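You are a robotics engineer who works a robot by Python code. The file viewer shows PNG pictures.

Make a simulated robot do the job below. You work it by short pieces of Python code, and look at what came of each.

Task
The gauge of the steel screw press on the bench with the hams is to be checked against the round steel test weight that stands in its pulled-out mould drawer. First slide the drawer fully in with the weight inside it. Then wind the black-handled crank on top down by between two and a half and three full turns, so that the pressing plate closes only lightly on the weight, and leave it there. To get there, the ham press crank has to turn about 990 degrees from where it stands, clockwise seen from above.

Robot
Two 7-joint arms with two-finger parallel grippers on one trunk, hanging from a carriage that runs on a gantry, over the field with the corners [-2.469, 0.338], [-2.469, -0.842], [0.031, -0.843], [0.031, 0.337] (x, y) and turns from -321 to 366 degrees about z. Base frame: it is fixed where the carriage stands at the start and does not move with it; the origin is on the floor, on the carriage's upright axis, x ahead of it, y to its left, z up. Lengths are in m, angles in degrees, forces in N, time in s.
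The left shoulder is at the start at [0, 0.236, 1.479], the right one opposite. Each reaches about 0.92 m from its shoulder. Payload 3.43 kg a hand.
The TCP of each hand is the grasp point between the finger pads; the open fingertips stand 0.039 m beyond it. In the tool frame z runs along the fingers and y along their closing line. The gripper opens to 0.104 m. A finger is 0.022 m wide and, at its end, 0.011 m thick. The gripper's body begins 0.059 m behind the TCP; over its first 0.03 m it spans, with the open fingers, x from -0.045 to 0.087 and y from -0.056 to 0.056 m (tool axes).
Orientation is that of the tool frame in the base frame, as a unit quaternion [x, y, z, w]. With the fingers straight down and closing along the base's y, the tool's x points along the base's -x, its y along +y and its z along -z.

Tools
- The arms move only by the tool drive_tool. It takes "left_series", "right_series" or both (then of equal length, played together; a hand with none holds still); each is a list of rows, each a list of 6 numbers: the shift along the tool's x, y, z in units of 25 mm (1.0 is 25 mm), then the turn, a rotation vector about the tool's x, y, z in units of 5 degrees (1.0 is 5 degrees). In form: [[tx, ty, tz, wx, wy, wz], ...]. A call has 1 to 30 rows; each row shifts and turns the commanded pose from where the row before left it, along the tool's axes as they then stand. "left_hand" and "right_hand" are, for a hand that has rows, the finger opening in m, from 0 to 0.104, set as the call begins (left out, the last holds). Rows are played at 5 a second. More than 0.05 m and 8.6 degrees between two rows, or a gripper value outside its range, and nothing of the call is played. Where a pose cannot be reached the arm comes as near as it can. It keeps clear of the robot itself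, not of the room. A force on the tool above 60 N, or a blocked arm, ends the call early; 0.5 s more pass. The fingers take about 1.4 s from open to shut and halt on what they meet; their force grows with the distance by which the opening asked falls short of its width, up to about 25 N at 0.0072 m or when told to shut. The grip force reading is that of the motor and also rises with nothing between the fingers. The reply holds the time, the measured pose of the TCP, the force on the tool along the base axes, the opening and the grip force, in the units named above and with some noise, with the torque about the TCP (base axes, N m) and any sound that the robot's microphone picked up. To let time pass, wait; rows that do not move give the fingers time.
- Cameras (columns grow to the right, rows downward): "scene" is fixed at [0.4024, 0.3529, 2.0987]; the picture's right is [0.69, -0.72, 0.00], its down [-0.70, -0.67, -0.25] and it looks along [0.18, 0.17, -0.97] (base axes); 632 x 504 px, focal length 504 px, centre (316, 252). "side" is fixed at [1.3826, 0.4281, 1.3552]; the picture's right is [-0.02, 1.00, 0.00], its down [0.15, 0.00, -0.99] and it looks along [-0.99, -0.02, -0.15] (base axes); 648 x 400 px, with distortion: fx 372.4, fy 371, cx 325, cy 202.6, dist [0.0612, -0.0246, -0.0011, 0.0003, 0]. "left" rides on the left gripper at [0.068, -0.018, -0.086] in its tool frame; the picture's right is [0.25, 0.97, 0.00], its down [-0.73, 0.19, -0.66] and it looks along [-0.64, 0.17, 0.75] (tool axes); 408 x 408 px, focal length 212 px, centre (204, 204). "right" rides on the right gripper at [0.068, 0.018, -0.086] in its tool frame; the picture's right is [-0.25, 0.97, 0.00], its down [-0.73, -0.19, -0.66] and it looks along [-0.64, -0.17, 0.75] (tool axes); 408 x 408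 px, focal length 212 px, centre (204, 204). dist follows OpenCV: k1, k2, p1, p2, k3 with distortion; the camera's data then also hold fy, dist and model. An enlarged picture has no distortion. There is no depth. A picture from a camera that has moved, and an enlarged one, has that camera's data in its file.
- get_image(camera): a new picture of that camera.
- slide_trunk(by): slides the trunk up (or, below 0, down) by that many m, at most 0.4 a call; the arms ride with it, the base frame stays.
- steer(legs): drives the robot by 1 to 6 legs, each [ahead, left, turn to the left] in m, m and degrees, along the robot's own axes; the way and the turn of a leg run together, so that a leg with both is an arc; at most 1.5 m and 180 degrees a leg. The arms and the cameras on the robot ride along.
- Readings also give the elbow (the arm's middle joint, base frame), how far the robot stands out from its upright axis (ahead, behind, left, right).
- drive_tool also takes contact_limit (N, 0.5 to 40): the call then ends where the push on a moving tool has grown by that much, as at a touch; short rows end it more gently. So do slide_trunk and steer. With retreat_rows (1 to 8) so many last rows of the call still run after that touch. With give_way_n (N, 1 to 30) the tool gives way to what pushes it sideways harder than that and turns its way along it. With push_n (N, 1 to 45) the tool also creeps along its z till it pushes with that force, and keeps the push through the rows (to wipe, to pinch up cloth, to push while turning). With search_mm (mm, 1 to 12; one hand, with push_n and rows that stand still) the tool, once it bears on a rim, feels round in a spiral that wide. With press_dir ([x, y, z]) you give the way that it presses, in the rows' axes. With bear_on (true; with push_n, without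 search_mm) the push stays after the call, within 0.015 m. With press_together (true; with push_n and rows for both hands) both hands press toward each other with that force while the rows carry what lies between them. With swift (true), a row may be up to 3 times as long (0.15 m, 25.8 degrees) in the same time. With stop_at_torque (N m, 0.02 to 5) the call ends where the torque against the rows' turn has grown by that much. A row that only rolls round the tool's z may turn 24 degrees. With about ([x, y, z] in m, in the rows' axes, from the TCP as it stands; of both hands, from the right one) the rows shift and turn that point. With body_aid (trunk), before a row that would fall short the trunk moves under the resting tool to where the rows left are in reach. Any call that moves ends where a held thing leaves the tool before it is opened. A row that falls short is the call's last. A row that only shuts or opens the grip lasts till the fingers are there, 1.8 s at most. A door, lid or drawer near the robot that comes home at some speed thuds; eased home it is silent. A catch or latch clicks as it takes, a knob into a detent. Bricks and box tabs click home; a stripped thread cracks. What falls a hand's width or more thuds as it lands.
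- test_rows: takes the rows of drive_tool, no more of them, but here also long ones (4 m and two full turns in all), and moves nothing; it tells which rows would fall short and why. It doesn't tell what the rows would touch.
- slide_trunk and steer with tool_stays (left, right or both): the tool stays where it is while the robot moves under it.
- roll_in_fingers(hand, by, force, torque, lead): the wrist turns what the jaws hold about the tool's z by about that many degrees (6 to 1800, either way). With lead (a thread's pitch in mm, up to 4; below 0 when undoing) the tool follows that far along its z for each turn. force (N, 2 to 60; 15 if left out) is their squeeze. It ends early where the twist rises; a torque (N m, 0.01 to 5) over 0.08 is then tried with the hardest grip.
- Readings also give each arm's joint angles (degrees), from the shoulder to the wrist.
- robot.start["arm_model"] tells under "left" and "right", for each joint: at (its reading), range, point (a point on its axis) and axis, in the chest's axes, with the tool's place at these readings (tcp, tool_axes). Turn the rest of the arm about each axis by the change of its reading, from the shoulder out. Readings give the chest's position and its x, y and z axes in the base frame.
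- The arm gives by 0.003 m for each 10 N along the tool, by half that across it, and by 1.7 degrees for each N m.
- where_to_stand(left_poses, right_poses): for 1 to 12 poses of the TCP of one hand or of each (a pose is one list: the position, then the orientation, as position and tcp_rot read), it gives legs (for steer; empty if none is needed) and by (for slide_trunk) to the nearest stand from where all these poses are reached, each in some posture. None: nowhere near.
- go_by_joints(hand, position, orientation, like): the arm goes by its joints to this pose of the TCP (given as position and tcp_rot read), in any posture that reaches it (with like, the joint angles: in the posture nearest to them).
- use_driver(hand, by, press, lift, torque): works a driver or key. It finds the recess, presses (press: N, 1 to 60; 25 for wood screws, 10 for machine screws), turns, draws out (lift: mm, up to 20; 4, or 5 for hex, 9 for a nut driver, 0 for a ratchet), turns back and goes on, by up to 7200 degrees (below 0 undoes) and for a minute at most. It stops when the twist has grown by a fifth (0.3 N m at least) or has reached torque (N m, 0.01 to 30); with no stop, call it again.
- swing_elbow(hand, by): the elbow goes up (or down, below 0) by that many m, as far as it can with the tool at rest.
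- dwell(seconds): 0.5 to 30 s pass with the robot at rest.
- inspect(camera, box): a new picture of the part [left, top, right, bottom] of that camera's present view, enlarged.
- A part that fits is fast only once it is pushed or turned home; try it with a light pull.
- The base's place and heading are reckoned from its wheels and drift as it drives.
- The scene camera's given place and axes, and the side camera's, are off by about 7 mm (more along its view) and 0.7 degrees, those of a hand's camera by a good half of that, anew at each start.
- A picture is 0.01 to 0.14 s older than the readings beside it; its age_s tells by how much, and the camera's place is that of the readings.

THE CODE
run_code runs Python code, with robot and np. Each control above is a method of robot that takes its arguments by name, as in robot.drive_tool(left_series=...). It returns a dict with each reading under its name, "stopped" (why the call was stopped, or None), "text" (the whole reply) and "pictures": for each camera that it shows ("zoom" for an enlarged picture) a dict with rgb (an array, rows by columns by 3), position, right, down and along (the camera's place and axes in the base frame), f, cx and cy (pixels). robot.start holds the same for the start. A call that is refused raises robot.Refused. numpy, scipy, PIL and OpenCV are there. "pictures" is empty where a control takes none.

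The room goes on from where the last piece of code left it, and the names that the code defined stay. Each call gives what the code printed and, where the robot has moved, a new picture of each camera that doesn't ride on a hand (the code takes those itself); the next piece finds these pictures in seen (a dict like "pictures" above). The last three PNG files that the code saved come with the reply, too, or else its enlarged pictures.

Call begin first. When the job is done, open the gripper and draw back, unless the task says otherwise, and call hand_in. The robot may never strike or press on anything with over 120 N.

Request:
begin()

```text
The code runs in /workdir/runs/start0.
t: 0.0
left_position: [0.2723, 0.3917, 0.9998]
left_tcp_rot: [0.0, 1.0, 0.0, 0.0]
left_wrist_force: [0.8, 0.2, 0.4]
left_ft_torque: [0.0, 0.01, 0.04]
left_grip_width: 0.1038
left_finger_force: 0.1
left_joint angles: [29.9, -30.5, 23.8, 108.4, 134.8, 127.1, 105.0]
left_elbow: [-0.0533, 0.2051, 1.1768]
right_position: [0.398, 0.0623, 0.9994]
right_tcp_rot: [0.0, 1.0, 0.0, 0.0]
right_wrist_force: [-0.3, -0.5, 0.0]
right_ft_torque: [0.02, -0.01, -0.01]
right_grip_width: 0.104
right_finger_force: 0.1
right_joint angles: [-36.9, 11.9, 6.8, 82.2, 135.6, 125.9, 172.5]
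right_elbow: [0.098, -0.1656, 1.1806]
trunk travel left (down, up): [-0.493, 0.147]
robot x, y, heading: [0.0015, 0.0002, 0.3]
stands out: [0.452, 0.159, 0.458, 0.335]
chest position: [-0.0006, 0.001, 1.4799]
chest axes: [[1.0, 0.0, 0.0], [0.0, 1.0, 0.0], [0.0, 0.0, 1.0]]
at 0 s; pictures: scene, side
```

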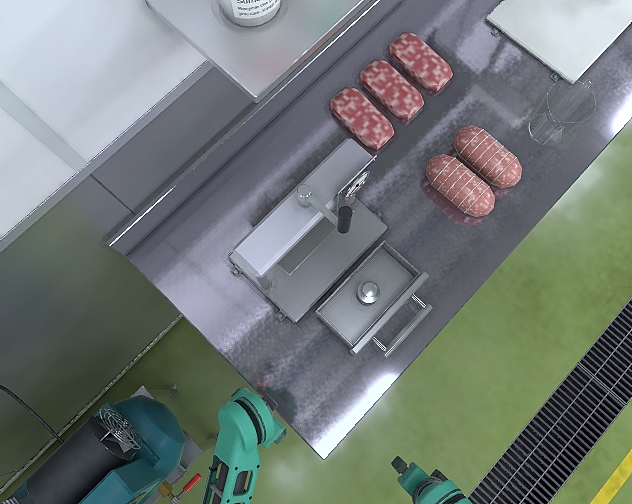

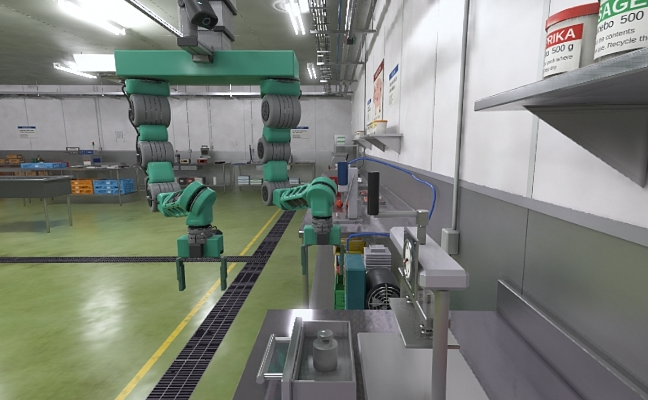

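```python
import pickle, json
from PIL import Image
print({k:(v if k not in('pictures',) else None) for k,v in robot.start.items()})
for c,p in robot.start['pictures'].items():
    print(c,{k:v for k,v in p.items() if k!='rgb'})
z1=robot.inspect(camera='scene',box=[210,120,450,380])
z2=robot.inspect(camera='side',box=[240,150,490,400])
for z in (z1,z2):
    print({k:v for k,v in z['pictures']['zoom'].items() if k!='rgb'}, z['pictures']['zoom']['rgb'].shape)
```

```text
{'stopped': None, 'text': 't: 0.0\nleft_position: [0.2723, 0.3917, 0.9998]\nleft_tcp_rot: [0.0, 1.0, 0.0, 0.0]\nleft_wrist_force: [0.8, 0.2, 0.4]\nleft_ft_torque: [0.0, 0.01, 0.04]\nleft_grip_width: 0.1038\nleft_finger_force: 0.1\nleft_joint angles: [29.9, -30.5, 23.8, 108.4, 134.8, 127.1, 105.0]\nleft_elbow: [-0.0533, 0.2051, 1.1768]\nright_position: [0.398, 0.0623, 0.9994]\nright_tcp_rot: [0.0, 1.0, 0.0, 0.0]\nright_wrist_force: [-0.3, -0.5, 0.0]\nright_ft_torque: [0.02, -0.01, -0.01]\nright_grip_width: 0.104\nright_finger_force: 0.1\nright_joint angles: [-36.9, 11.9, 6.8, 82.2, 135.6, 125.9, 172.5]\nright_elbow: [0.098, -0.1656, 1.1806]\ntrunk travel left (down, up): [-0.493, 0.147]\nrobot x, y, heading: [0.0015, 0.0002, 0.3]\nstands out: [0.452, 0.159, 0.458, 0.335]\nchest position: [-0.0006, 0.001, 1.4799]\nchest axes: [[1.0, 0.0, 0.0], [0.0, 1.0, 0.0], [0.0, 0.0, 1.0]]', 't': 0.0, 'left_position': [0.2723, 0.3917, 0.9998], 'left_tcp_rot': [0.0, 1.0, 0.0, 0.0], 'left_wrist_force': [0.8, 0.2, 0.4], 'left_ft_torque': [0.0, 0.01, 0.04], 'left_grip_width': 0.1038, 'left_finger_force': 0.1, 'left_joint angles': [29.9, -30.5, 23.8, 108.4, 134.8, 127.1, 105.0], 'left_elbow': [-0.0533, 0.2051, 1.1768], 'right_position': [0.398, 0.0623, 0.9994], 'right_tcp_rot': [0.0, 1.0, 0.0, 0.0], 'right_wrist_force': [-0.3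, -0.5, 0.0], 'right_ft_torque': [0.02, -0.01, -0.01], 'right_grip_width': 0.104, 'right_finger_force': 0.1, 'right_joint angles': [-36.9, 11.9, 6.8, 82.2, 135.6, 125.9, 172.5], 'right_elbow': [0.098, -0.1656, 1.1806], 'trunk travel left (down, up)': [-0.493, 0.147], 'robot x, y, heading': [0.0015, 0.0002, 0.3], 'stands out': [0.452, 0.159, 0.458, 0.335], 'chest position': [-0.0006, 0.001, 1.4799], 'chest axes': [[1.0, 0.0, 0.0], [0.0, 1.0, 0.0], [0.0, 0.0, 1.0]], 'pictures': None, 'arm_model': {'left': {'at': [29.86, -30.48, 23.76, 108.39, 134.84, 127.11, 104.99], 'range': [[-107.0, 107.0], [-66.0, 124.0], [-26.0, 95.0], [2.0, 147.0], [-164.0, 164.0], [-164.0, 164.0], [-172.0, 172.0]], 'point': [[0.0, 0.2359, 0.1028], [0.0, 0.2359, 0.0], [-0.0711, 0.1951, -0.1393], [-0.0552, 0.2042, -0.3043], [0.0537, 0.2667, -0.3167], [0.2712, 0.3916, -0.2649], [0.2712, 0.3916, -0.3349]], 'axis': [[0.0, 0.0, 1.0], [0.4978, -0.8673, 0.0], [0.4978, -0.8673, 0.0], [0.4978, -0.8673, 0.0], [-0.8494, -0.4875, -0.2023], [-0.8365, 0.2239, 0.5001], [0.0, 0.0, 1.0]], 'slides': [False, False, False, False, False, False, False], 'tcp': [0.2712, 0.3916, -0.4794], 'tool_axes': [[-1.0, -0.0001, 0.0], [-0.0001, 1.0, 0.0], [0.0, 0.0, -1.0]]}, 'right': {'at': [-36.87, 11.92, 6.78, 82.22, 135.6, 125.89, 172.46], 'range': [[-107.0, 107.0], [-66.0, 124.0], [-26.0, 95.0], [2.0, 147.0], [-164.0, 164.0], [-164.0, 164.0], [-172.0, 172.0]], 'point': [[0.0, -0.2359, 0.1028], [0.0, -0.2359, 0.0], [0.0267, -0.2159, -0.1582], [0.0966, -0.1634, -0.2993], [0.197, -0.0882, -0.3133], [0.3981, 0.0627, -0.2648], [0.3981, 0.0627, -0.3348]], 'axis': [[0.0, 0.0, -1.0], [0.6, -0.8, 0.0], [0.6, -0.8, 0.0], [0.6, -0.8, 0.0], [0.7855, 0.5891, 0.1895], [0.1135, 0.8585, -0.5001], [0.0001, 0.0, -1.0]], 'slides': [False, False, False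, False, False, False, False], 'tcp': [0.3981, 0.0627, -0.4793], 'tool_axes': [[-1.0, -0.0002, -0.0001], [-0.0002, 1.0, 0.0], [0.0001, 0.0, -1.0]]}}}
scene {'position': array([0.4024, 0.3529, 2.0987]), 'right': array([ 0.6944, -0.7196,  0.    ]), 'down': array([-0.6973, -0.6729, -0.247 ]), 'along': array([ 0.1777,  0.1715, -0.969 ]), 'f': 504.3, 'cx': 316.0, 'cy': 252.0, 'age_s': 0.065}
right {'position': array([0.3299, 0.081 , 1.0865]), 'right': array([ 2.535e-01,  9.673e-01, -1.000e-04]), 'down': array([ 0.7307, -0.1915,  0.6553]), 'along': array([ 0.6339, -0.1663, -0.7554]), 'f': 211.9, 'cx': 204.0, 'cy': 204.0, 'age_s': 0.047}
left {'position': array([0.2032, 0.3751, 1.0857]), 'right': array([-0.2535,  0.9674,  0.0018]), 'down': array([0.7298, 0.19  , 0.6567]), 'along': array([ 0.635 ,  0.1678, -0.7541]), 'f': 211.9, 'cx': 204.0, 'cy': 204.0, 'age_s': 0.025}
side {'position': array([1.3826, 0.4281, 1.3552]), 'right': array([-0.0179,  0.9998,  0.    ]), 'down': array([ 0.1484,  0.0027, -0.9889]), 'along': array([-0.9888, -0.0177, -0.1484]), 'f': 372.4, 'cx': 325.0, 'cy': 202.6, 'fy': 371.0, 'dist': array([ 0.0612, -0.0246, -0.0011,  0.0003,  0.    ]), 'model': 'radial', 'age_s': 0.072}
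{'position': array([0.4024, 0.3529, 2.0987]), 'right': array([ 0.6944, -0.7196,  0.    ]), 'down': array([-0.6973, -0.6729, -0.247 ]), 'along': array([ 0.1777,  0.1715, -0.969 ]), 'f': 977.6, 'cx': 288.9, 'cy': 255.9, 'age_s': 0.065} (504, 632, 3)
{'position': array([1.3826, 0.4281, 1.3552]), 'right': array([-0.0179,  0.9998,  0.    ]), 'down': array([ 0.1484,  0.0027, -0.9889]), 'along': array([-0.9888, -0.0177, -0.1484]), 'f': 597.2, 'cx': 261.1, 'cy': 84.3, 'age_s': 0.072} (398, 648, 3)
at 0 s; pictures: 002_zoom.png, 003_zoom.png
```

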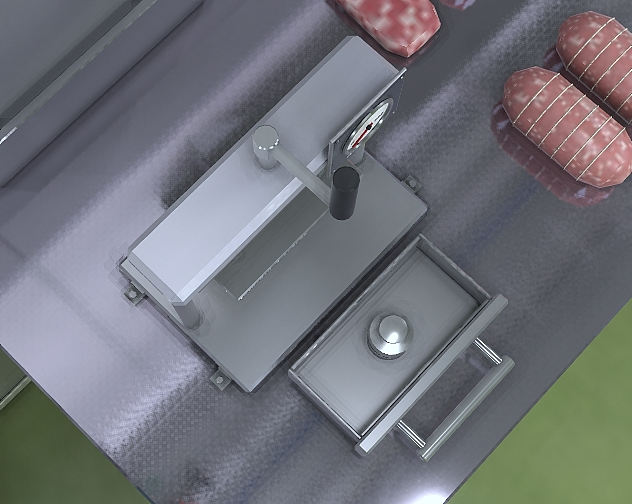

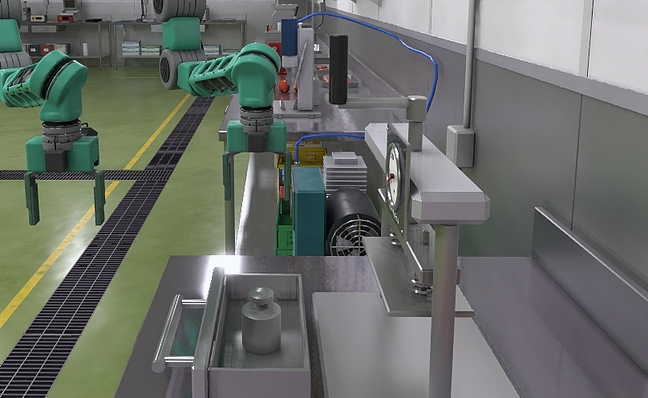

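```python
import cv2
from scipy.spatial.transform import Rotation as Rot
def ray(p,u,v):
    if 'dist' in p and p.get('dist') is not None:
        K=np.array([[p['f'],0,p['cx']],[0,p.get('fy',p['f']),p['cy']],[0,0,1]])
        x,y=cv2.undistortPoints(np.array([[[u,v]]],float),K,np.array(p['dist'],float))[0,0]
    else:
        x=(u-p['cx'])/p['f']; y=(v-p['cy'])/p['f']
    d=np.array(p['along'])+x*np.array(p['right'])+y*np.array(p['down'])
    return np.array(p['position'],float), d/np.linalg.norm(d)
def tri(*obs):
    A=np.zeros((3,3));b=np.zeros(3);rs=[]
    for p,u,v in obs:
        o,d=ray(p,u,v);M=np.eye(3)-np.outer(d,d);A+=M;b+=M@o;rs.append((o,M))
    X=np.linalg.solve(A,b)
    return X,[round(float(np.linalg.norm(M@(X-o))),4) for o,M in rs]
def atz(p,u,v,z):
    o,d=ray(p,u,v);return o+d*(z-o[2])/d[2]
def proj(p,X):
    d=np.array(X)-p['position'];a=d@p['along']
    return np.array([p['cx']+p['f']*(d@p['right'])/a,p['cy']+p.get('fy',p['f'])*(d@p['down'])/a])
def save(p,name,s=1):
    im=Image.fromarray(p['rgb'].astype(np.uint8))
    if s!=1: im=im.resize((int(im.width*s),int(im.height*s)),Image.LANCZOS)
    im.save(name)
np.set_printoptions(precision=4,suppress=True)
Z1=z1['pictures']['zoom'];Z2=z2['pictures']['zoom']
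print('handle top',tri((Z1,346,179),(Z2,339,37)))
print('hub top',tri((Z1,265,137),(Z2,417,97)))
print('weight top',tri((Z1,392,327),(Z2,261,291)))
print('bar end near side',tri((Z1,509,361),(Z2,158,367)))
print('bar end far',tri((Z1,425,457),(Z2,179,297)))
print('front corner',tri((Z1,504,298),(Z2,200,366)))
print('front corner far',tri((Z1,360,449),(Z2,218,269)))
a=robot.inspect(camera='scene',box=[280,160,380,250])['pictures']['zoom']
b=robot.inspect(camera='side',box=[350,160,450,250])['pictures']['zoom']
c=robot.inspect(camera='side',box=[250,300,400,400])['pictures']['zoom']
```

```text
handle top (array([0.632 , 0.5092, 1.3021]), [0.0032, 0.0032])
hub top (array([0.6317, 0.6088, 1.2256]), [0.0039, 0.0039])
weight top (array([0.6328, 0.4106, 0.9625]), [0.004, 0.004])
bar end near side (array([0.7123, 0.2835, 0.9038]), [0.0061, 0.0061])
bar end far (array([0.5538, 0.2829, 0.9109]), [0.0082, 0.0082])
front corner (array([0.7582, 0.3407, 0.9364]), [0.0066, 0.0066])
front corner far (array([0.5057, 0.3412, 0.9321]), [0.004, 0.004])
at 0 s; pictures: 004_zoom.png, 005_zoom.png, 006_zoom.png
```

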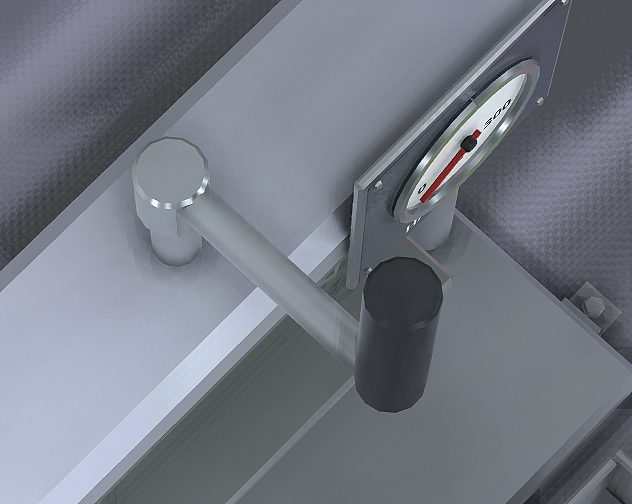

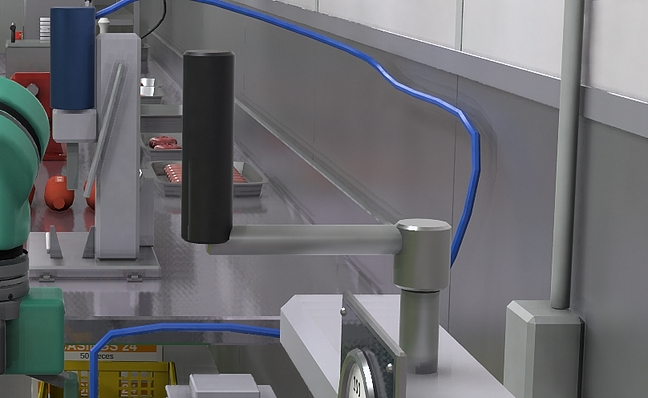

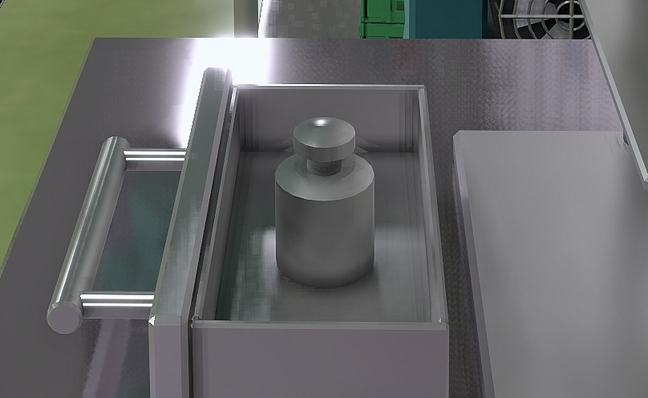

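```python
S=robot.start['pictures']
print('shelf corner',tri((S['scene'],256,98),(S['side'],476,101)))
print('bench corner',tri((S['scene'],324,458),(S['side'],267,310)))
print('handle top',tri((a,403,291),(b,209,54)))
print('hub top',tri((a,171,171),(b,423,224)))
L=robot.get_image(camera='left')['pictures']['left'];R=robot.get_image(camera='right')['pictures']['right']
save(L,'l.png',2);save(R,'r.png',2)
```

```text
shelf corner (array([0.6326, 0.6999, 1.4383]), [0.0048, 0.0048])
bench corner (array([0.2899, 0.2242, 0.8535]), [0.0049, 0.0049])
handle top (array([0.632 , 0.5091, 1.3039]), [0.0031, 0.0031])
hub top (array([0.6325, 0.6084, 1.2253]), [0.0038, 0.0038])
at 0 s; pictures: l.png, r.png
```

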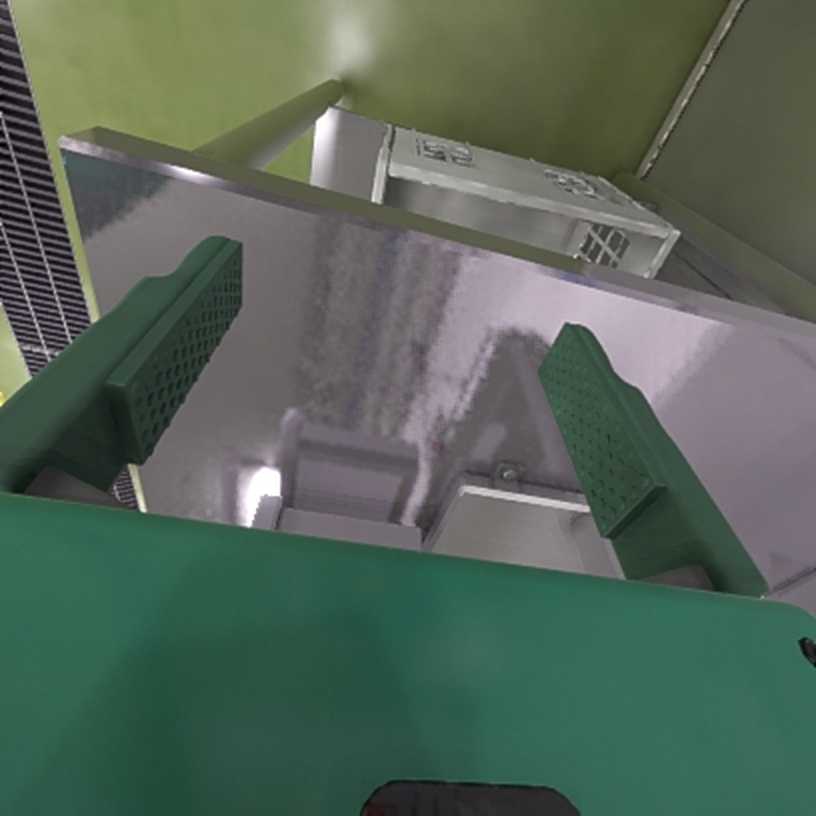

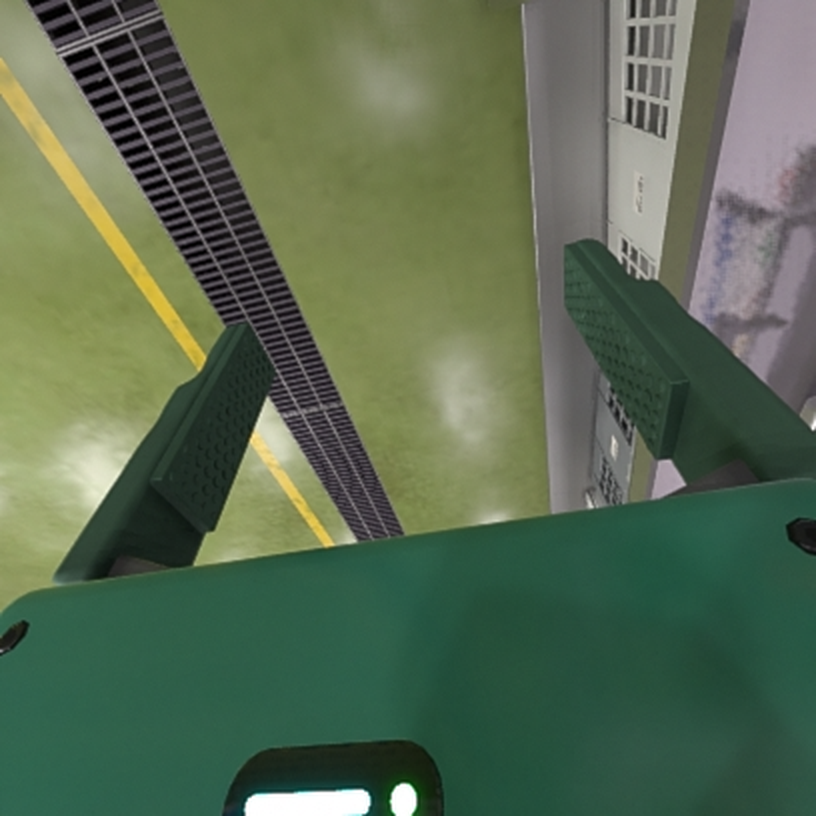

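```python
print('backsplash end',tri((S['scene'],108,243),(S['side'],498,281)))
d=robot.inspect(camera='side',box=[440,0,648,220])['pictures']['zoom']
e=robot.inspect(camera='scene',box=[130,0,390,140])['pictures']['zoom']
f=robot.inspect(camera='side',box=[360,220,500,400])['pictures']['zoom']
```

```text
backsplash end (array([0.2884, 0.9256, 0.9527]), [0.0019, 0.0019])
at 0 s; pictures: 009_zoom.png, 010_zoom.png, 011_zoom.png
```

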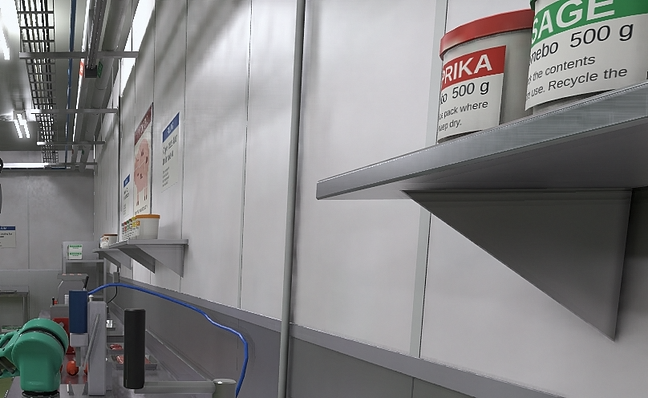

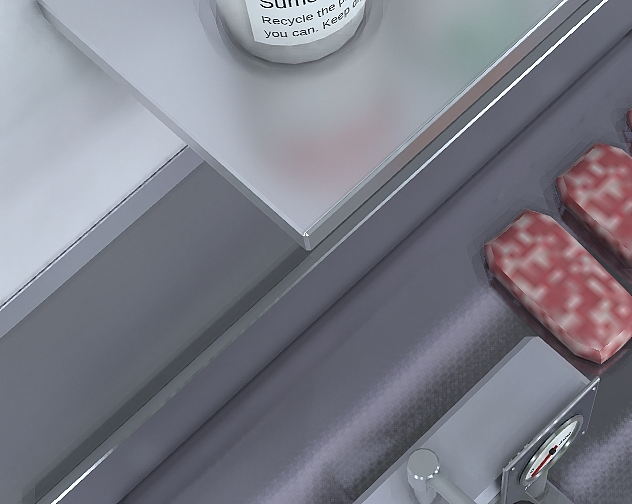

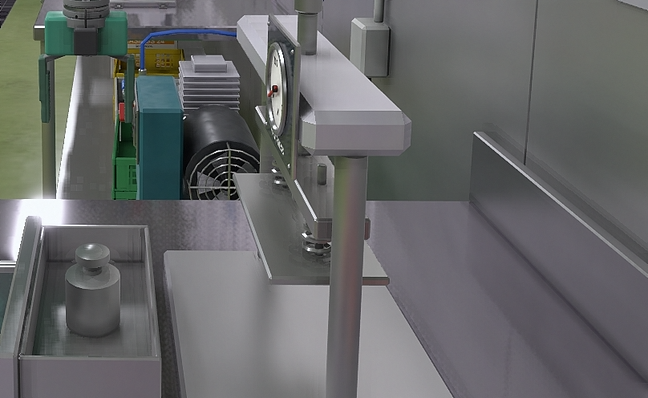

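```python
from scipy.optimize import least_squares
AM=robot.start['arm_model']
def fk(h,q):
    m=AM[h];R=np.eye(3);t=np.zeros(3);pts=[]
    for i in range(7):
        p=np.array(m['point'][i]);ax=np.array(m['axis'][i]);ax=ax/np.linalg.norm(ax)
        pts.append(R@p+t)
        Ri=Rot.from_rotvec(ax*np.radians(q[i]-m['at'][i])).as_matrix()
        t=R@(p-Ri@p)+t;R=R@Ri
    return R@np.array(m['tcp'])+t, R@np.array(m['tool_axes']).T, np.array(pts)
def ik(h,P,Rm,base,q0):
    Rb=Rot.from_euler('z',base[3],degrees=True).as_matrix();c=np.array(base[:3])
    Pl=Rb.T@(P-c);Rl=Rb.T@Rm
    rg=np.array(AM[h]['range']);mid=rg.mean(1);hw=(rg[:,1]-rg[:,0])/2
    def f(q):
        p,R,_=fk(h,q)
        return np.r_[(p-Pl)*100,Rot.from_matrix(R.T@Rl).as_rotvec()*30,0.03*((q-mid)/hw)**2]
    s=least_squares(f,np.clip(q0,rg[:,0]+.01,rg[:,1]-.01),bounds=(rg[:,0],rg[:,1]))
    p,R,pts=fk(h,s.x)
    return s.x,np.linalg.norm(s.fun[:6]),pts@Rb.T+c
def Rcrank(az,tilt):
    d=np.array([np.cos(np.radians(az)),np.sin(np.radians(az)),0]);t=np.radians(tilt);up=np.array([0,0,1.])
    z=np.cos(t)*d-np.sin(t)*up;x=np.sin(t)*d+np.cos(t)*up
    return np.c_[x,np.cross(z,x),z]
C=np.array([0.632,0.609,1.275])
for base in ([0.03,0.25,1.48,45],[0.03,0.25,1.60,45]):
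  for az,tilt in((55,35),):
    for q0 in ([0,30,30,60,100,60,0],[0,30,30,60,-100,-60,0]):
        q=np.array(q0,float);print(base,az,tilt)
        for th in range(-90,-451,-60):
            P=C+0.1*np.array([np.cos(np.radians(th)),np.sin(np.radians(th)),0])
            q,er,pts=ik('right',P,Rcrank(az,tilt),base,q)
            print(th,q.round(0),round(er,2),pts[3].round(2),pts[5].round(2))
```

```text
[0.03, 0.25, 1.48, 45] 55 35
-90 [  5.  23. -13. 121. 164.  93. -39.] 0.28 [0.3  0.17 1.18] [0.53 0.37 1.4 ]
-150 [ -8.  -3.  30. 102. 156.  88. -27.] 0.0 [0.26 0.16 1.19] [0.44 0.42 1.4 ]
-210 [-15.  14.  23.  88. 152.  82. -19.] 0.0 [0.28 0.23 1.22] [0.44 0.52 1.4 ]
-270 [-10.  31.  20.  66. 160.  72. -20.] 0.0 [0.33 0.27 1.27] [0.53 0.57 1.4 ]
-330 [ -2.  49. -13.  81. 164.  74. -28.] 1.41 [0.37 0.26 1.27] [0.61 0.52 1.4 ]
-390 [  5.  38. -13. 100. 164.  86. -37.] 2.1 [0.35 0.21 1.22] [0.6  0.43 1.41]
-450 [  5.  23. -13. 121. 164.  93. -39.] 0.28 [0.3  0.17 1.18] [0.53 0.37 1.4 ]
[0.03, 0.25, 1.48, 45] 55 35
-90 [  10.  -35.   95.   46. -164.   59.  -47.] 5.35 [0.25 0.12 1.3 ] [0.56 0.33 1.36]
-150 [   1.  -45.   95.   54. -164.   53.  -40.] 8.14 [0.22 0.11 1.29] [0.49 0.37 1.34]
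-210 [  -7.  -13.   95.   15. -164.   44.  -34.] 9.06 [0.28 0.18 1.34] [0.51 0.48 1.35]
-270 [  -5.   15.   77.    2. -164.   42.  -35.] 7.03 [0.33 0.24 1.37] [0.57 0.53 1.36]
-330 [   3.   24.   69.    2. -164.   46.  -41.] 4.55 [0.36 0.23 1.38] [0.64 0.49 1.37]
-390 [   9.    0.   95.    2. -164.   52.  -46.] 3.05 [0.32 0.18 1.37] [0.63 0.4  1.38]
-450 [  10.  -35.   95.   46. -164.   59.  -47.] 5.35 [0.25 0.12 1.3 ] [0.56 0.33 1.36]
[0.03, 0.25, 1.6, 45] 55 35
-90 [  1.  14. -13. 114. 164.  74. -30.] 3.0 [0.26 0.14 1.28] [0.51 0.39 1.41]
-150 [ -8.  -7.  20.  99. 163.  67. -20.] 0.0 [0.23 0.12 1.29] [0.44 0.42 1.4 ]
-210 [-15.   7.  20.  81. 158.  63. -11.] 0.0 [0.26 0.2  1.31] [0.44 0.52 1.4 ]
-270 [-10.  40. -13.  76. 164.  56. -14.] 0.22 [0.32 0.26 1.35] [0.53 0.57 1.4 ]
-330 [ -4.  43. -13.  72. 164.  57. -19.] 3.28 [0.35 0.25 1.36] [0.59 0.53 1.41]
-390 [  2.  31. -13.  93. 164.  69. -28.] 4.46 [0.32 0.2  1.32] [0.59 0.44 1.42]
-450 [  1.  14. -13. 114. 164.  74. -30.] 3.0 [0.26 0.14 1.28] [0.51 0.39 1.41]
[0.03, 0.25, 1.6, 45] 55 35
-90 [   7.  -37.   95.   33. -164.   45.  -43.] 1.97 [0.24 0.12 1.42] [0.54 0.35 1.39]
-150 [  -2.  -45.   95.   39. -164.   38.  -35.] 4.93 [0.22 0.11 1.41] [0.47 0.38 1.37]
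-210 [  -9.  -14.   95.    2. -164.   29.  -29.] 5.74 [0.27 0.19 1.45] [0.48 0.48 1.37]
-270 [  -6.   17.   64.    2. -164.   30.  -31.] 4.59 [0.33 0.25 1.46] [0.56 0.54 1.37]
-330 [   1.   25.   57.    2. -164.   34.  -37.] 1.98 [0.36 0.25 1.47] [0.63 0.5  1.39]
-390 [   7.   -1.   85.    2. -164.   40.  -43.] 0.45 [0.33 0.18 1.46] [0.62 0.41 1.4 ]
-450 [   7.  -37.   95.   33. -164.   45.  -43.] 1.97 [0.24 0.12 1.42] [0.54 0.35 1.39]
at 0 s; pictures: none, as the robot has not moved
```

```python
import time
def evalc(h,base,az,tilt,q0=[0,30,30,80,130,80,0],ths=range(-90,-450,-60),pr=False):
    q=np.array(q0,float);rg=np.array(AM[h]['range']);mm=999;E=0;Q=[]
    for th in ths:
        P=C+0.1*np.array([np.cos(np.radians(th)),np.sin(np.radians(th)),0])
        q,er,pts=ik(h,P,Rcrank(az,tilt),base,q)
        mm=min(mm,np.min(np.minimum(q-rg[:,0],rg[:,1]-q)));E=max(E,er);Q.append(q)
        if pr: print(th,q.round(0),round(er,2),pts[3].round(2),pts[4].round(2),pts[5].round(2))
    return round(mm),round(E,2),np.min(Q,0).round(0),np.max(Q,0).round(0)
t0=time.time()
for h,base,azs in (('right',[0.03,0.25,1.48,45],(0,15,30)),('right',[0.03,0.2,1.48,70],(15,30,45)),('left',[0.03,0.1,1.48,0],(30,45,60)),('left',[0.03,0.25,1.48,0],(30,45))):
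    for az in azs:
        for tilt in (35,):
            print(h,base,az,tilt,evalc(h,base,az,tilt))
print(time.time()-t0)
```

```text
right [0.03, 0.25, 1.48, 45] 0 35 (33, np.float64(0.0), array([-28.,   3.,   7.,  36.,  93.,  87.,  15.]), array([ -9.,  59.,  48.,  72., 109., 112.,  39.]))
right [0.03, 0.25, 1.48, 45] 15 35 (39, np.float64(0.0), array([-26.,  -0.,  17.,  49., 107.,  79.,   4.]), array([ -6.,  43.,  41.,  87., 125., 102.,  26.]))
right [0.03, 0.25, 1.48, 45] 30 35 (21, np.float64(0.0), array([-23.,  -3.,  21.,  56., 123.,  72., -10.]), array([ -1.,  36.,  41.,  95., 143.,  93.,  11.]))
right [0.03, 0.2, 1.48, 70] 15 35 (42, np.float64(0.0), array([ -6., -10.,  30.,  58., 101.,  87.,   3.]), array([ 17.,  26.,  46.,  99., 122., 109.,  20.]))
right [0.03, 0.2, 1.48, 70] 30 35 (25, np.float64(0.0), array([ -3., -15.,  28.,  63., 117.,  81., -10.]), array([ 22.,  20.,  40., 105., 139.,  98.,   9.]))
right [0.03, 0.2, 1.48, 70] 45 35 (7, np.float64(0.0), array([  2., -18.,  22.,  78., 135.,  78., -27.]), array([ 27.,  21.,  38., 109., 157.,  91.,  -7.]))
left [0.03, 0.1, 1.48, 0] 30 35 (4, np.float64(0.0), array([ 11., -11.,  20.,  65., 138.,  72., -28.]), array([ 33.,  30.,  35., 105., 160.,  89.,  -7.]))
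left [0.03, 0.1, 1.48, 0] 45 35 (22, np.float64(0.0), array([  6.,  -9.,  23.,  59., 120.,  75., -11.]), array([ 28.,  32.,  38., 100., 142.,  94.,  10.]))
left [0.03, 0.1, 1.48, 0] 60 35 (39, np.float64(0.0), array([  2.,  -5.,  20.,  52., 105.,  82.,   3.]), array([ 23.,  39.,  45.,  92., 125., 103.,  22.]))
left [0.03, 0.25, 1.48, 0] 30 35 (20, np.float64(0.0), array([ -8., -18.,  26.,  68., 120.,  80., -14.]), array([ 17.,  20.,  40., 107., 144.,  96.,   5.]))
left [0.03, 0.25, 1.48, 0] 45 35 (38, np.float64(0.0), array([-12., -13.,  32.,  59., 104.,  85.,  -0.]), array([ 12.,  21.,  44., 101., 126., 106.,  18.]))
16.554924964904785
at 0 s; pictures: none, as the robot has not moved
```

```python
from scipy.spatial.transform import Slerp
st=robot.start
def pose(h,r=None):
    r=r or st
    return np.array(r[h+'_position'],float),Rot.from_quat(r[h+'_tcp_rot']).as_matrix()
def rows_from(P0,R0,poses):
    rows=[]
    for P,Rm in poses:
        rows.append([float(v) for v in np.r_[R0.T@(P-P0)/0.025,np.degrees(Rot.from_matrix(R0.T@Rm).as_rotvec())/5]])
        P0,R0=P,Rm
    return rows
def line(P0,R0,P1,R1,step=0.02,astep=6):
    rv=Rot.from_matrix(R0.T@R1).as_rotvec()
    n=max(1,int(np.ceil(max(np.linalg.norm(P1-P0)/step,np.degrees(np.linalg.norm(rv))/astep))))
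    return [(P0+(P1-P0)*i/n,R0@Rot.from_rotvec(rv*i/n).as_matrix()) for i in range(1,n+1)]
def brief(r,h='left'):
    print('t',r['t'],'stop',r['stopped'],'P',r[h+'_position'],'F',r[h+'_wrist_force'],'T',r[h+'_ft_torque'],'w',r[h+'_grip_width'],r[h+'_finger_force'],'q',r[h+'_joint angles'])
def move(h,P1,R1=None,step=0.02,astep=6,grip=None,test=False,**kw):
    global st
    P0,R0=pose(h)
    if R1 is None:R1=R0
    rows=rows_from(P0,R0,line(P0,R0,np.array(P1,float),R1,step,astep))
    if test:
        print(robot.test_rows(**{h+'_series':rows[:30]})['text']);return
    for i in range(0,len(rows),30):
        k={h+'_series':rows[i:i+30]};k.update(kw)
        if grip is not None:k[h+'_hand']=grip
        st=robot.drive_tool(**k);brief(st,h)
        if st['stopped']:print(st['text']);break
    return st
def Rdraw(a,b):
    a=np.radians(a);b=np.radians(b)
    y=-np.array([0,np.cos(a),np.sin(a)]);z0=np.array([0,np.sin(a),-np.cos(a)])
    z=np.cos(b)*z0+np.sin(b)*np.array([1,0,0.])
    return np.c_[np.cross(y,z),y,z]
move('right',[0.28,-0.236,1.06],test=True)
for base in ([0,0,1.48,0],[0.03,0.05,1.40,0]):
    q=np.array([0,20,20,70,130,100,-60.])
    for y in (0.27,0.38,0.49):
        q,er,pts=ik('left',np.array([0.632,y,0.92]),Rdraw(20,30),base,q)
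        print(base,y,q.round(0),round(er,2),pts[3].round(2),pts[5].round(2))
print(Rdraw(20,30))
```

```text
every row is in reach
[0, 0, 1.48, 0] 0.27 [ -3.  17.  15.  47. 139.  59.  -7.] 0.0 [0.16 0.23 1.21] [0.52 0.21 1.09]
[0, 0, 1.48, 0] 0.38 [  9.  19.  13.  45. 148.  53. -19.] 0.0 [0.17 0.26 1.21] [0.52 0.32 1.09]
[0, 0, 1.48, 0] 0.49 [ 20.  29.   7.  38. 158.  46. -32.] 0.0 [0.19 0.31 1.23] [0.52 0.43 1.09]
[0.03, 0.05, 1.4, 0] 0.27 [ -9.   5.  23.  64. 134.  78. -14.] 0.0 [0.15 0.27 1.11] [0.52 0.21 1.09]
[0.03, 0.05, 1.4, 0] 0.38 [  4.   4.  22.  67. 142.  73. -25.] 0.0 [0.15 0.29 1.11] [0.52 0.32 1.09]
[0.03, 0.05, 1.4, 0] 0.49 [ 16.   9.  21.  63. 151.  68. -37.] 0.0 [0.16 0.32 1.12] [0.52 0.43 1.09]
[[ 0.866  -0.      0.5   ]
 [-0.171  -0.9397  0.2962]
 [ 0.4698 -0.342  -0.8138]]
at 0 s; pictures: scene, side
```

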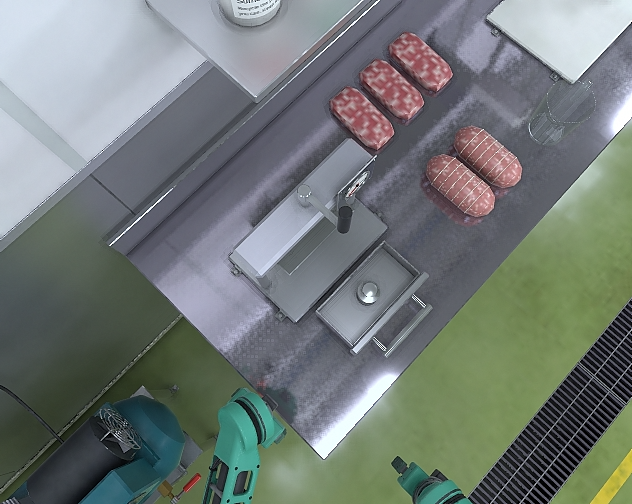

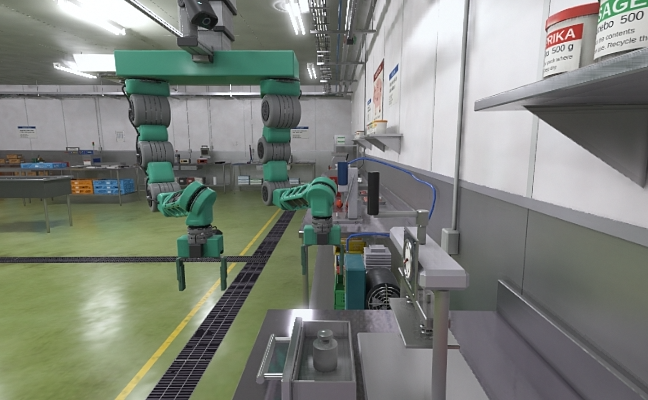

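```python
move('right',[0.28,-0.236,1.08],step=0.03)
move('left',[0.33,0.25,1.10],step=0.025)
rows=[[0,0,0,0,0,-1.5]]*22
print(robot.test_rows(left_series=rows)['text'])
```

```text
t 3.0 stop None P [0.2807, -0.2375, 1.0795] F [0.6, -0.4, -0.4] T [-0.03, 0.0, -0.03] w 0.104 0.1 q [0.4, -33.6, 23.8, 123.2, 118.5, 149.7, 118.0]
t 4.9 stop None P [0.329, 0.249, 1.0996] F [-0.7, 0.5, -0.2] T [0.01, -0.01, 0.01] w 0.1038 0.0 q [2.1, -31.0, 38.0, 108.7, 113.0, 155.8, 111.0]
left hand would fall short: row 10, 11, 12, 13, 14, 15, 16, 17, 18, 19, 20, 21, 22 (row 10: joint 6, 7 at its end (1 is at the shoulder); short by 0.001 m and 6.0 degrees; another posture of the arm reaches the last pose; with body_aid the robot looks for a place from which the rows are in reach)
at 5 s; pictures: scene, side
```

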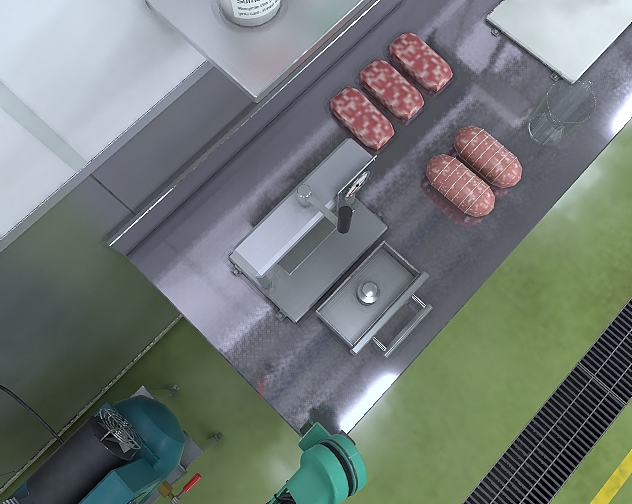

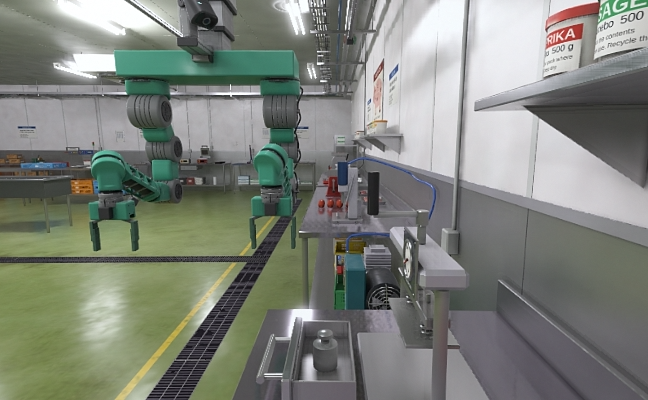

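```python
rows=[[0,0,0,0,0,1.5]]*22
t=robot.test_rows(left_series=rows)['text'];print(t)
if 'every row' in t:
    st=robot.drive_tool(left_series=rows);brief(st)
    st=robot.steer(legs=[[0.02,0.08,0]]);print(st['text'])
    st=robot.slide_trunk(by=-0.06);print(st['text'])
    move('left',[0.55,0.27,1.03],Rdraw(20,30),test=True)
```

```text
every row is in reach
t 9.7 stop None P [0.329, 0.2501, 1.1001] F [0.4, -0.3, -0.8] T [0.01, -0.03, 0.01] w 0.1038 0.0 q [2.4, -49.3, 65.9, 91.6, 127.0, 138.6, -40.6]
t: 11.0
left_position: [0.3483, 0.327, 1.1007]
left_tcp_rot: [0.991, 0.131, 0.0, -0.001]
left_wrist_force: [-0.4, 0.4, -0.1]
left_ft_torque: [-0.01, 0.03, 0.01]
left_grip_width: 0.1038
left_finger_force: 0.1
left_joint angles: [2.4, -49.3, 65.8, 91.7, 127.0, 138.6, -40.4]
left_elbow: [-0.0206, 0.3128, 1.232]
right_position: [0.2996, -0.1585, 1.0792]
right_tcp_rot: [0.001, 1.0, 0.0, 0.0]
right_wrist_force: [0.1, -0.4, -0.5]
right_ft_torque: [0.02, 0.02, -0.01]
right_grip_width: 0.104
right_finger_force: 0.0
right_joint angles: [0.3, -33.3, 23.3, 123.2, 119.0, 148.9, 118.7]
right_elbow: [-0.0618, -0.1562, 1.1812]
trunk travel left (down, up): [-0.496, 0.144]
robot x, y, heading: [0.0127, 0.0788, 0.0]
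stands out: [0.417, 0.198, 0.317, 0.307]
chest position: [0.0201, 0.0785, 1.4827]
chest axes: [[1.0, -0.0019, 0.0], [0.0019, 1.0, 0.0002], [0.0, -0.0002, 1.0]]
t: 12.4
left_position: [0.3491, 0.3289, 1.0416]
left_tcp_rot: [0.991, 0.131, 0.001, -0.001]
left_wrist_force: [-0.1, -0.1, 0.6]
left_ft_torque: [0.01, -0.02, -0.01]
left_grip_width: 0.1038
left_finger_force: 0.0
left_joint angles: [2.4, -49.2, 65.7, 91.8, 126.9, 138.8, -40.5]
left_elbow: [-0.0226, 0.3151, 1.1742]
right_position: [0.3007, -0.1587, 1.0217]
right_tcp_rot: [0.001, 1.0, 0.0, 0.0]
right_wrist_force: [0.5, -0.5, -0.2]
right_ft_torque: [0.0, -0.04, -0.04]
right_grip_width: 0.104
right_finger_force: 0.0
right_joint angles: [0.3, -33.2, 23.0, 123.4, 118.8, 149.2, 118.5]
right_elbow: [-0.0608, -0.1562, 1.1237]
trunk travel left (down, up): [-0.436, 0.204]
robot x, y, heading: [0.0128, 0.0791, 0.0]
stands out: [0.417, 0.198, 0.317, 0.307]
chest position: [0.021, 0.0794, 1.4227]
chest axes: [[1.0, -0.0019, 0.0], [0.0019, 1.0, 0.0], [0.0, 0.0, 1.0]]
every row is in reach
at 12 s; pictures: scene, side
```

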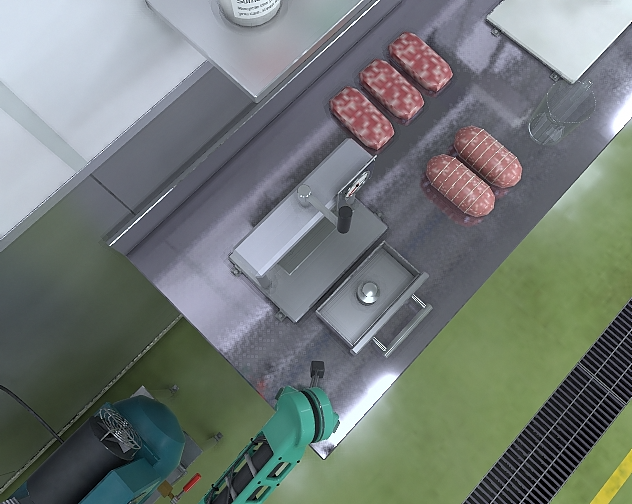

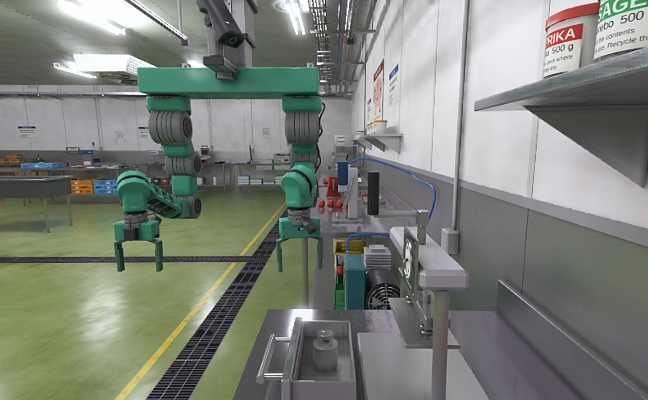

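```python
RD=Rdraw(20,30)
move('left',[0.57,0.25,1.04],RD,grip=0.06)
L1=robot.get_image(camera='left')['pictures']['left'];save(L1,'l1.png',2)
move('left',[0.66,0.25,1.01],RD)
L2=robot.get_image(camera='left')['pictures']['left'];save(L2,'l2.png',2)
for p in (L1,L2):
    print([ (2*proj(p,X)).round(0) for X in ([0.7123,0.2835,0.905],[0.5538,0.283,0.907],[0.6328,0.4106,0.9625])])
```

```text
t 15.3 stop None P [0.5691, 0.2475, 1.0392] F [0.0, 0.2, 0.9] T [-0.05, -0.01, -0.01] w 0.0597 0.1 q [-16.4, -12.5, 47.0, 70.4, 125.4, 96.1, -19.4]
t 17.0 stop None P [0.6602, 0.2518, 1.0089] F [0.0, -1.0, 0.3] T [0.0, 0.05, 0.02] w 0.0597 0.0 q [-13.3, 9.9, 35.8, 50.9, 130.4, 84.7, -14.0]
[array([458.,  91.]), array([394., 385.]), array([148., 170.])]
[array([412., 257.]), array([350., 550.]), array([ 75., 359.])]
at 17 s; pictures: scene, side, l1.png, l2.png
```

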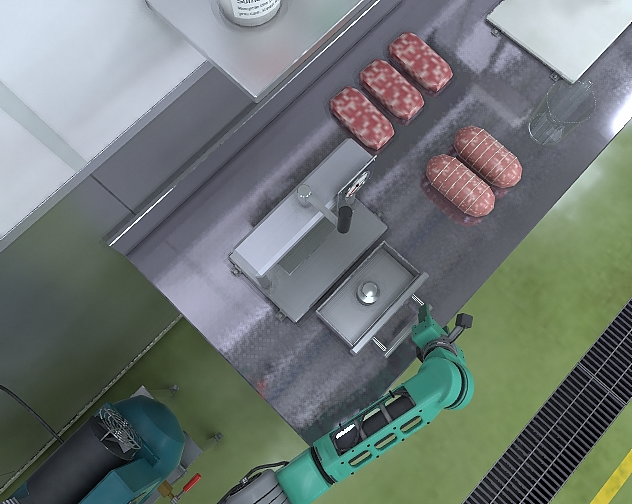

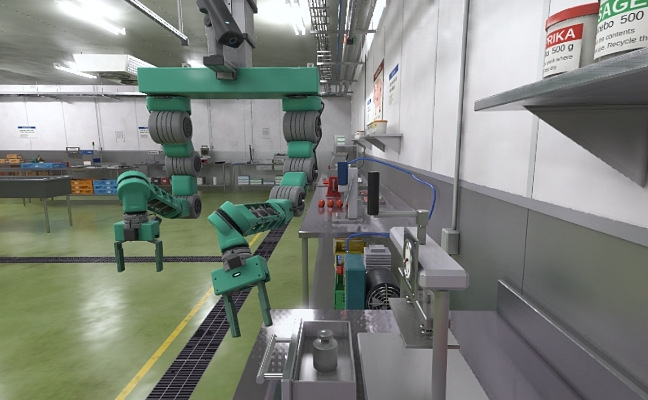

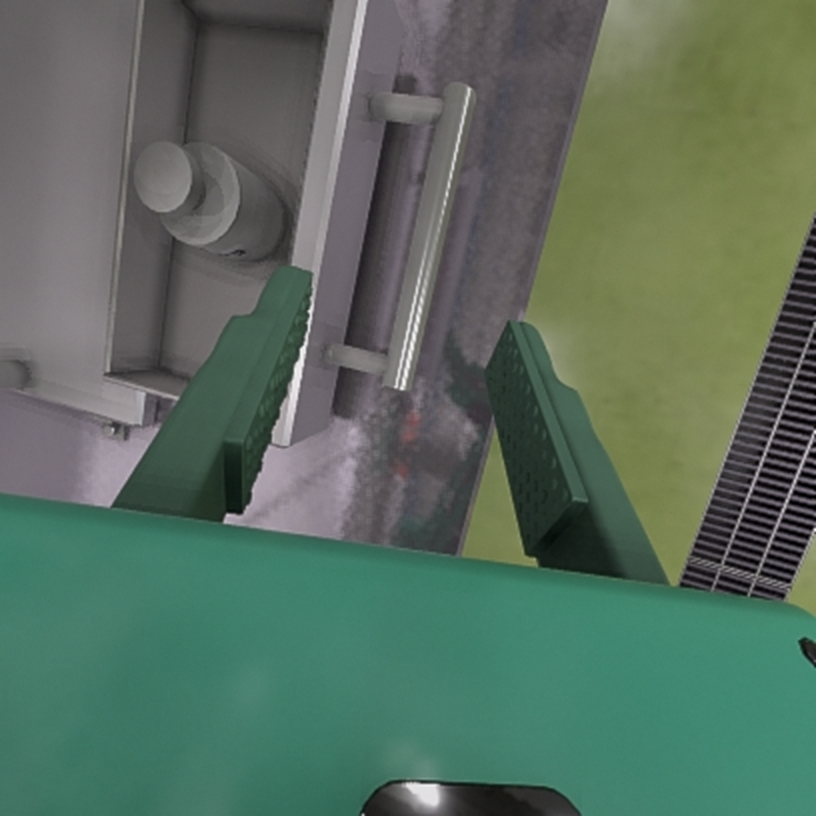

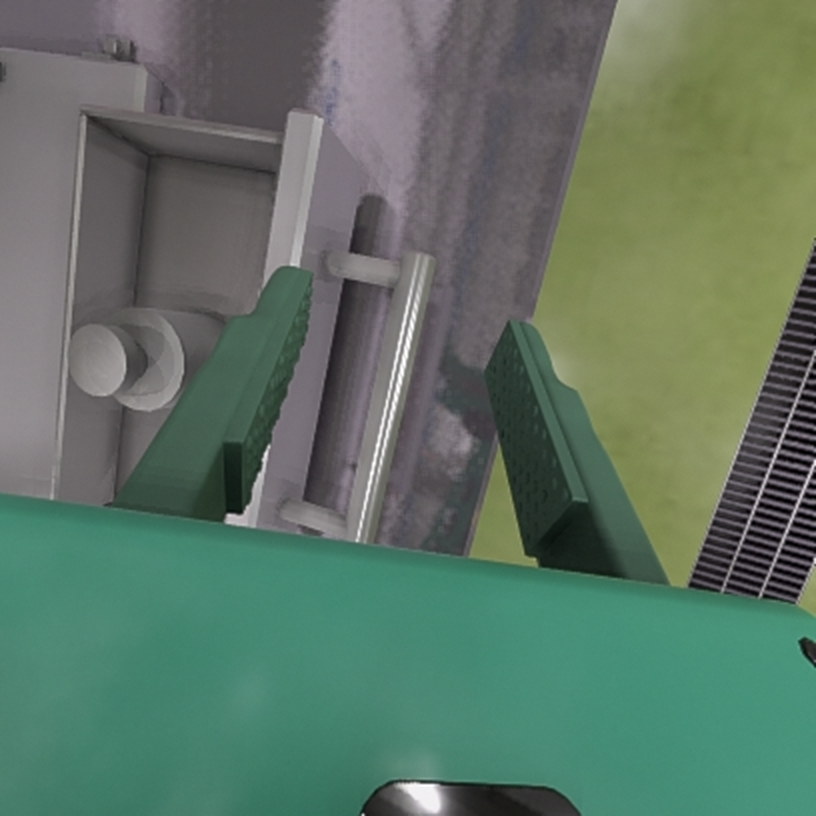

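```python
print('bar end',tri((L1,460/2,92/2),(L2,418/2,259/2)))
print('weight top',tri((L1,163/2,177/2),(L2,98/2,360/2)))
print('rear corner',tri((L1,104/2,374/2),(Z1,289,372)))
bar=np.array([0.632,0.282,0.905])
G=bar-0.02*RD[:,2]
move('left',G-0.06*RD[:,2],RD,grip=0.042)
move('left',G,RD,step=0.005,contact_limit=6)
L3=robot.get_image(camera='left')['pictures']['left'];save(L3,'l1.png',2)
z=robot.inspect(camera='side',box=[220,290,380,400])['pictures']['zoom'];save(z,'z.png')
```

```text
bar end (array([0.7122, 0.2815, 0.9043]), [0.001, 0.001])
weight top (array([0.6329, 0.4095, 0.9533]), [0.0009, 0.0009])
rear corner (array([0.5162, 0.4613, 0.9272]), [0.0025, 0.0025])
t 18.4 stop None P [0.5935, 0.2571, 0.9704] F [-0.6, -0.2, 0.2] T [0.0, 0.04, 0.04] w 0.0414 0.0 q [-14.6, -6.0, 38.6, 62.8, 129.7, 84.0, -11.5]
t 21.2 stop None P [0.6228, 0.2778, 0.9217] F [0.0, 0.3, 0.1] T [-0.01, -0.01, 0.0] w 0.0414 0.1 q [-11.6, 2.8, 31.3, 53.6, 133.4, 73.6, -7.5]
at 21 s; pictures: scene, side, l1.png, z.png
```

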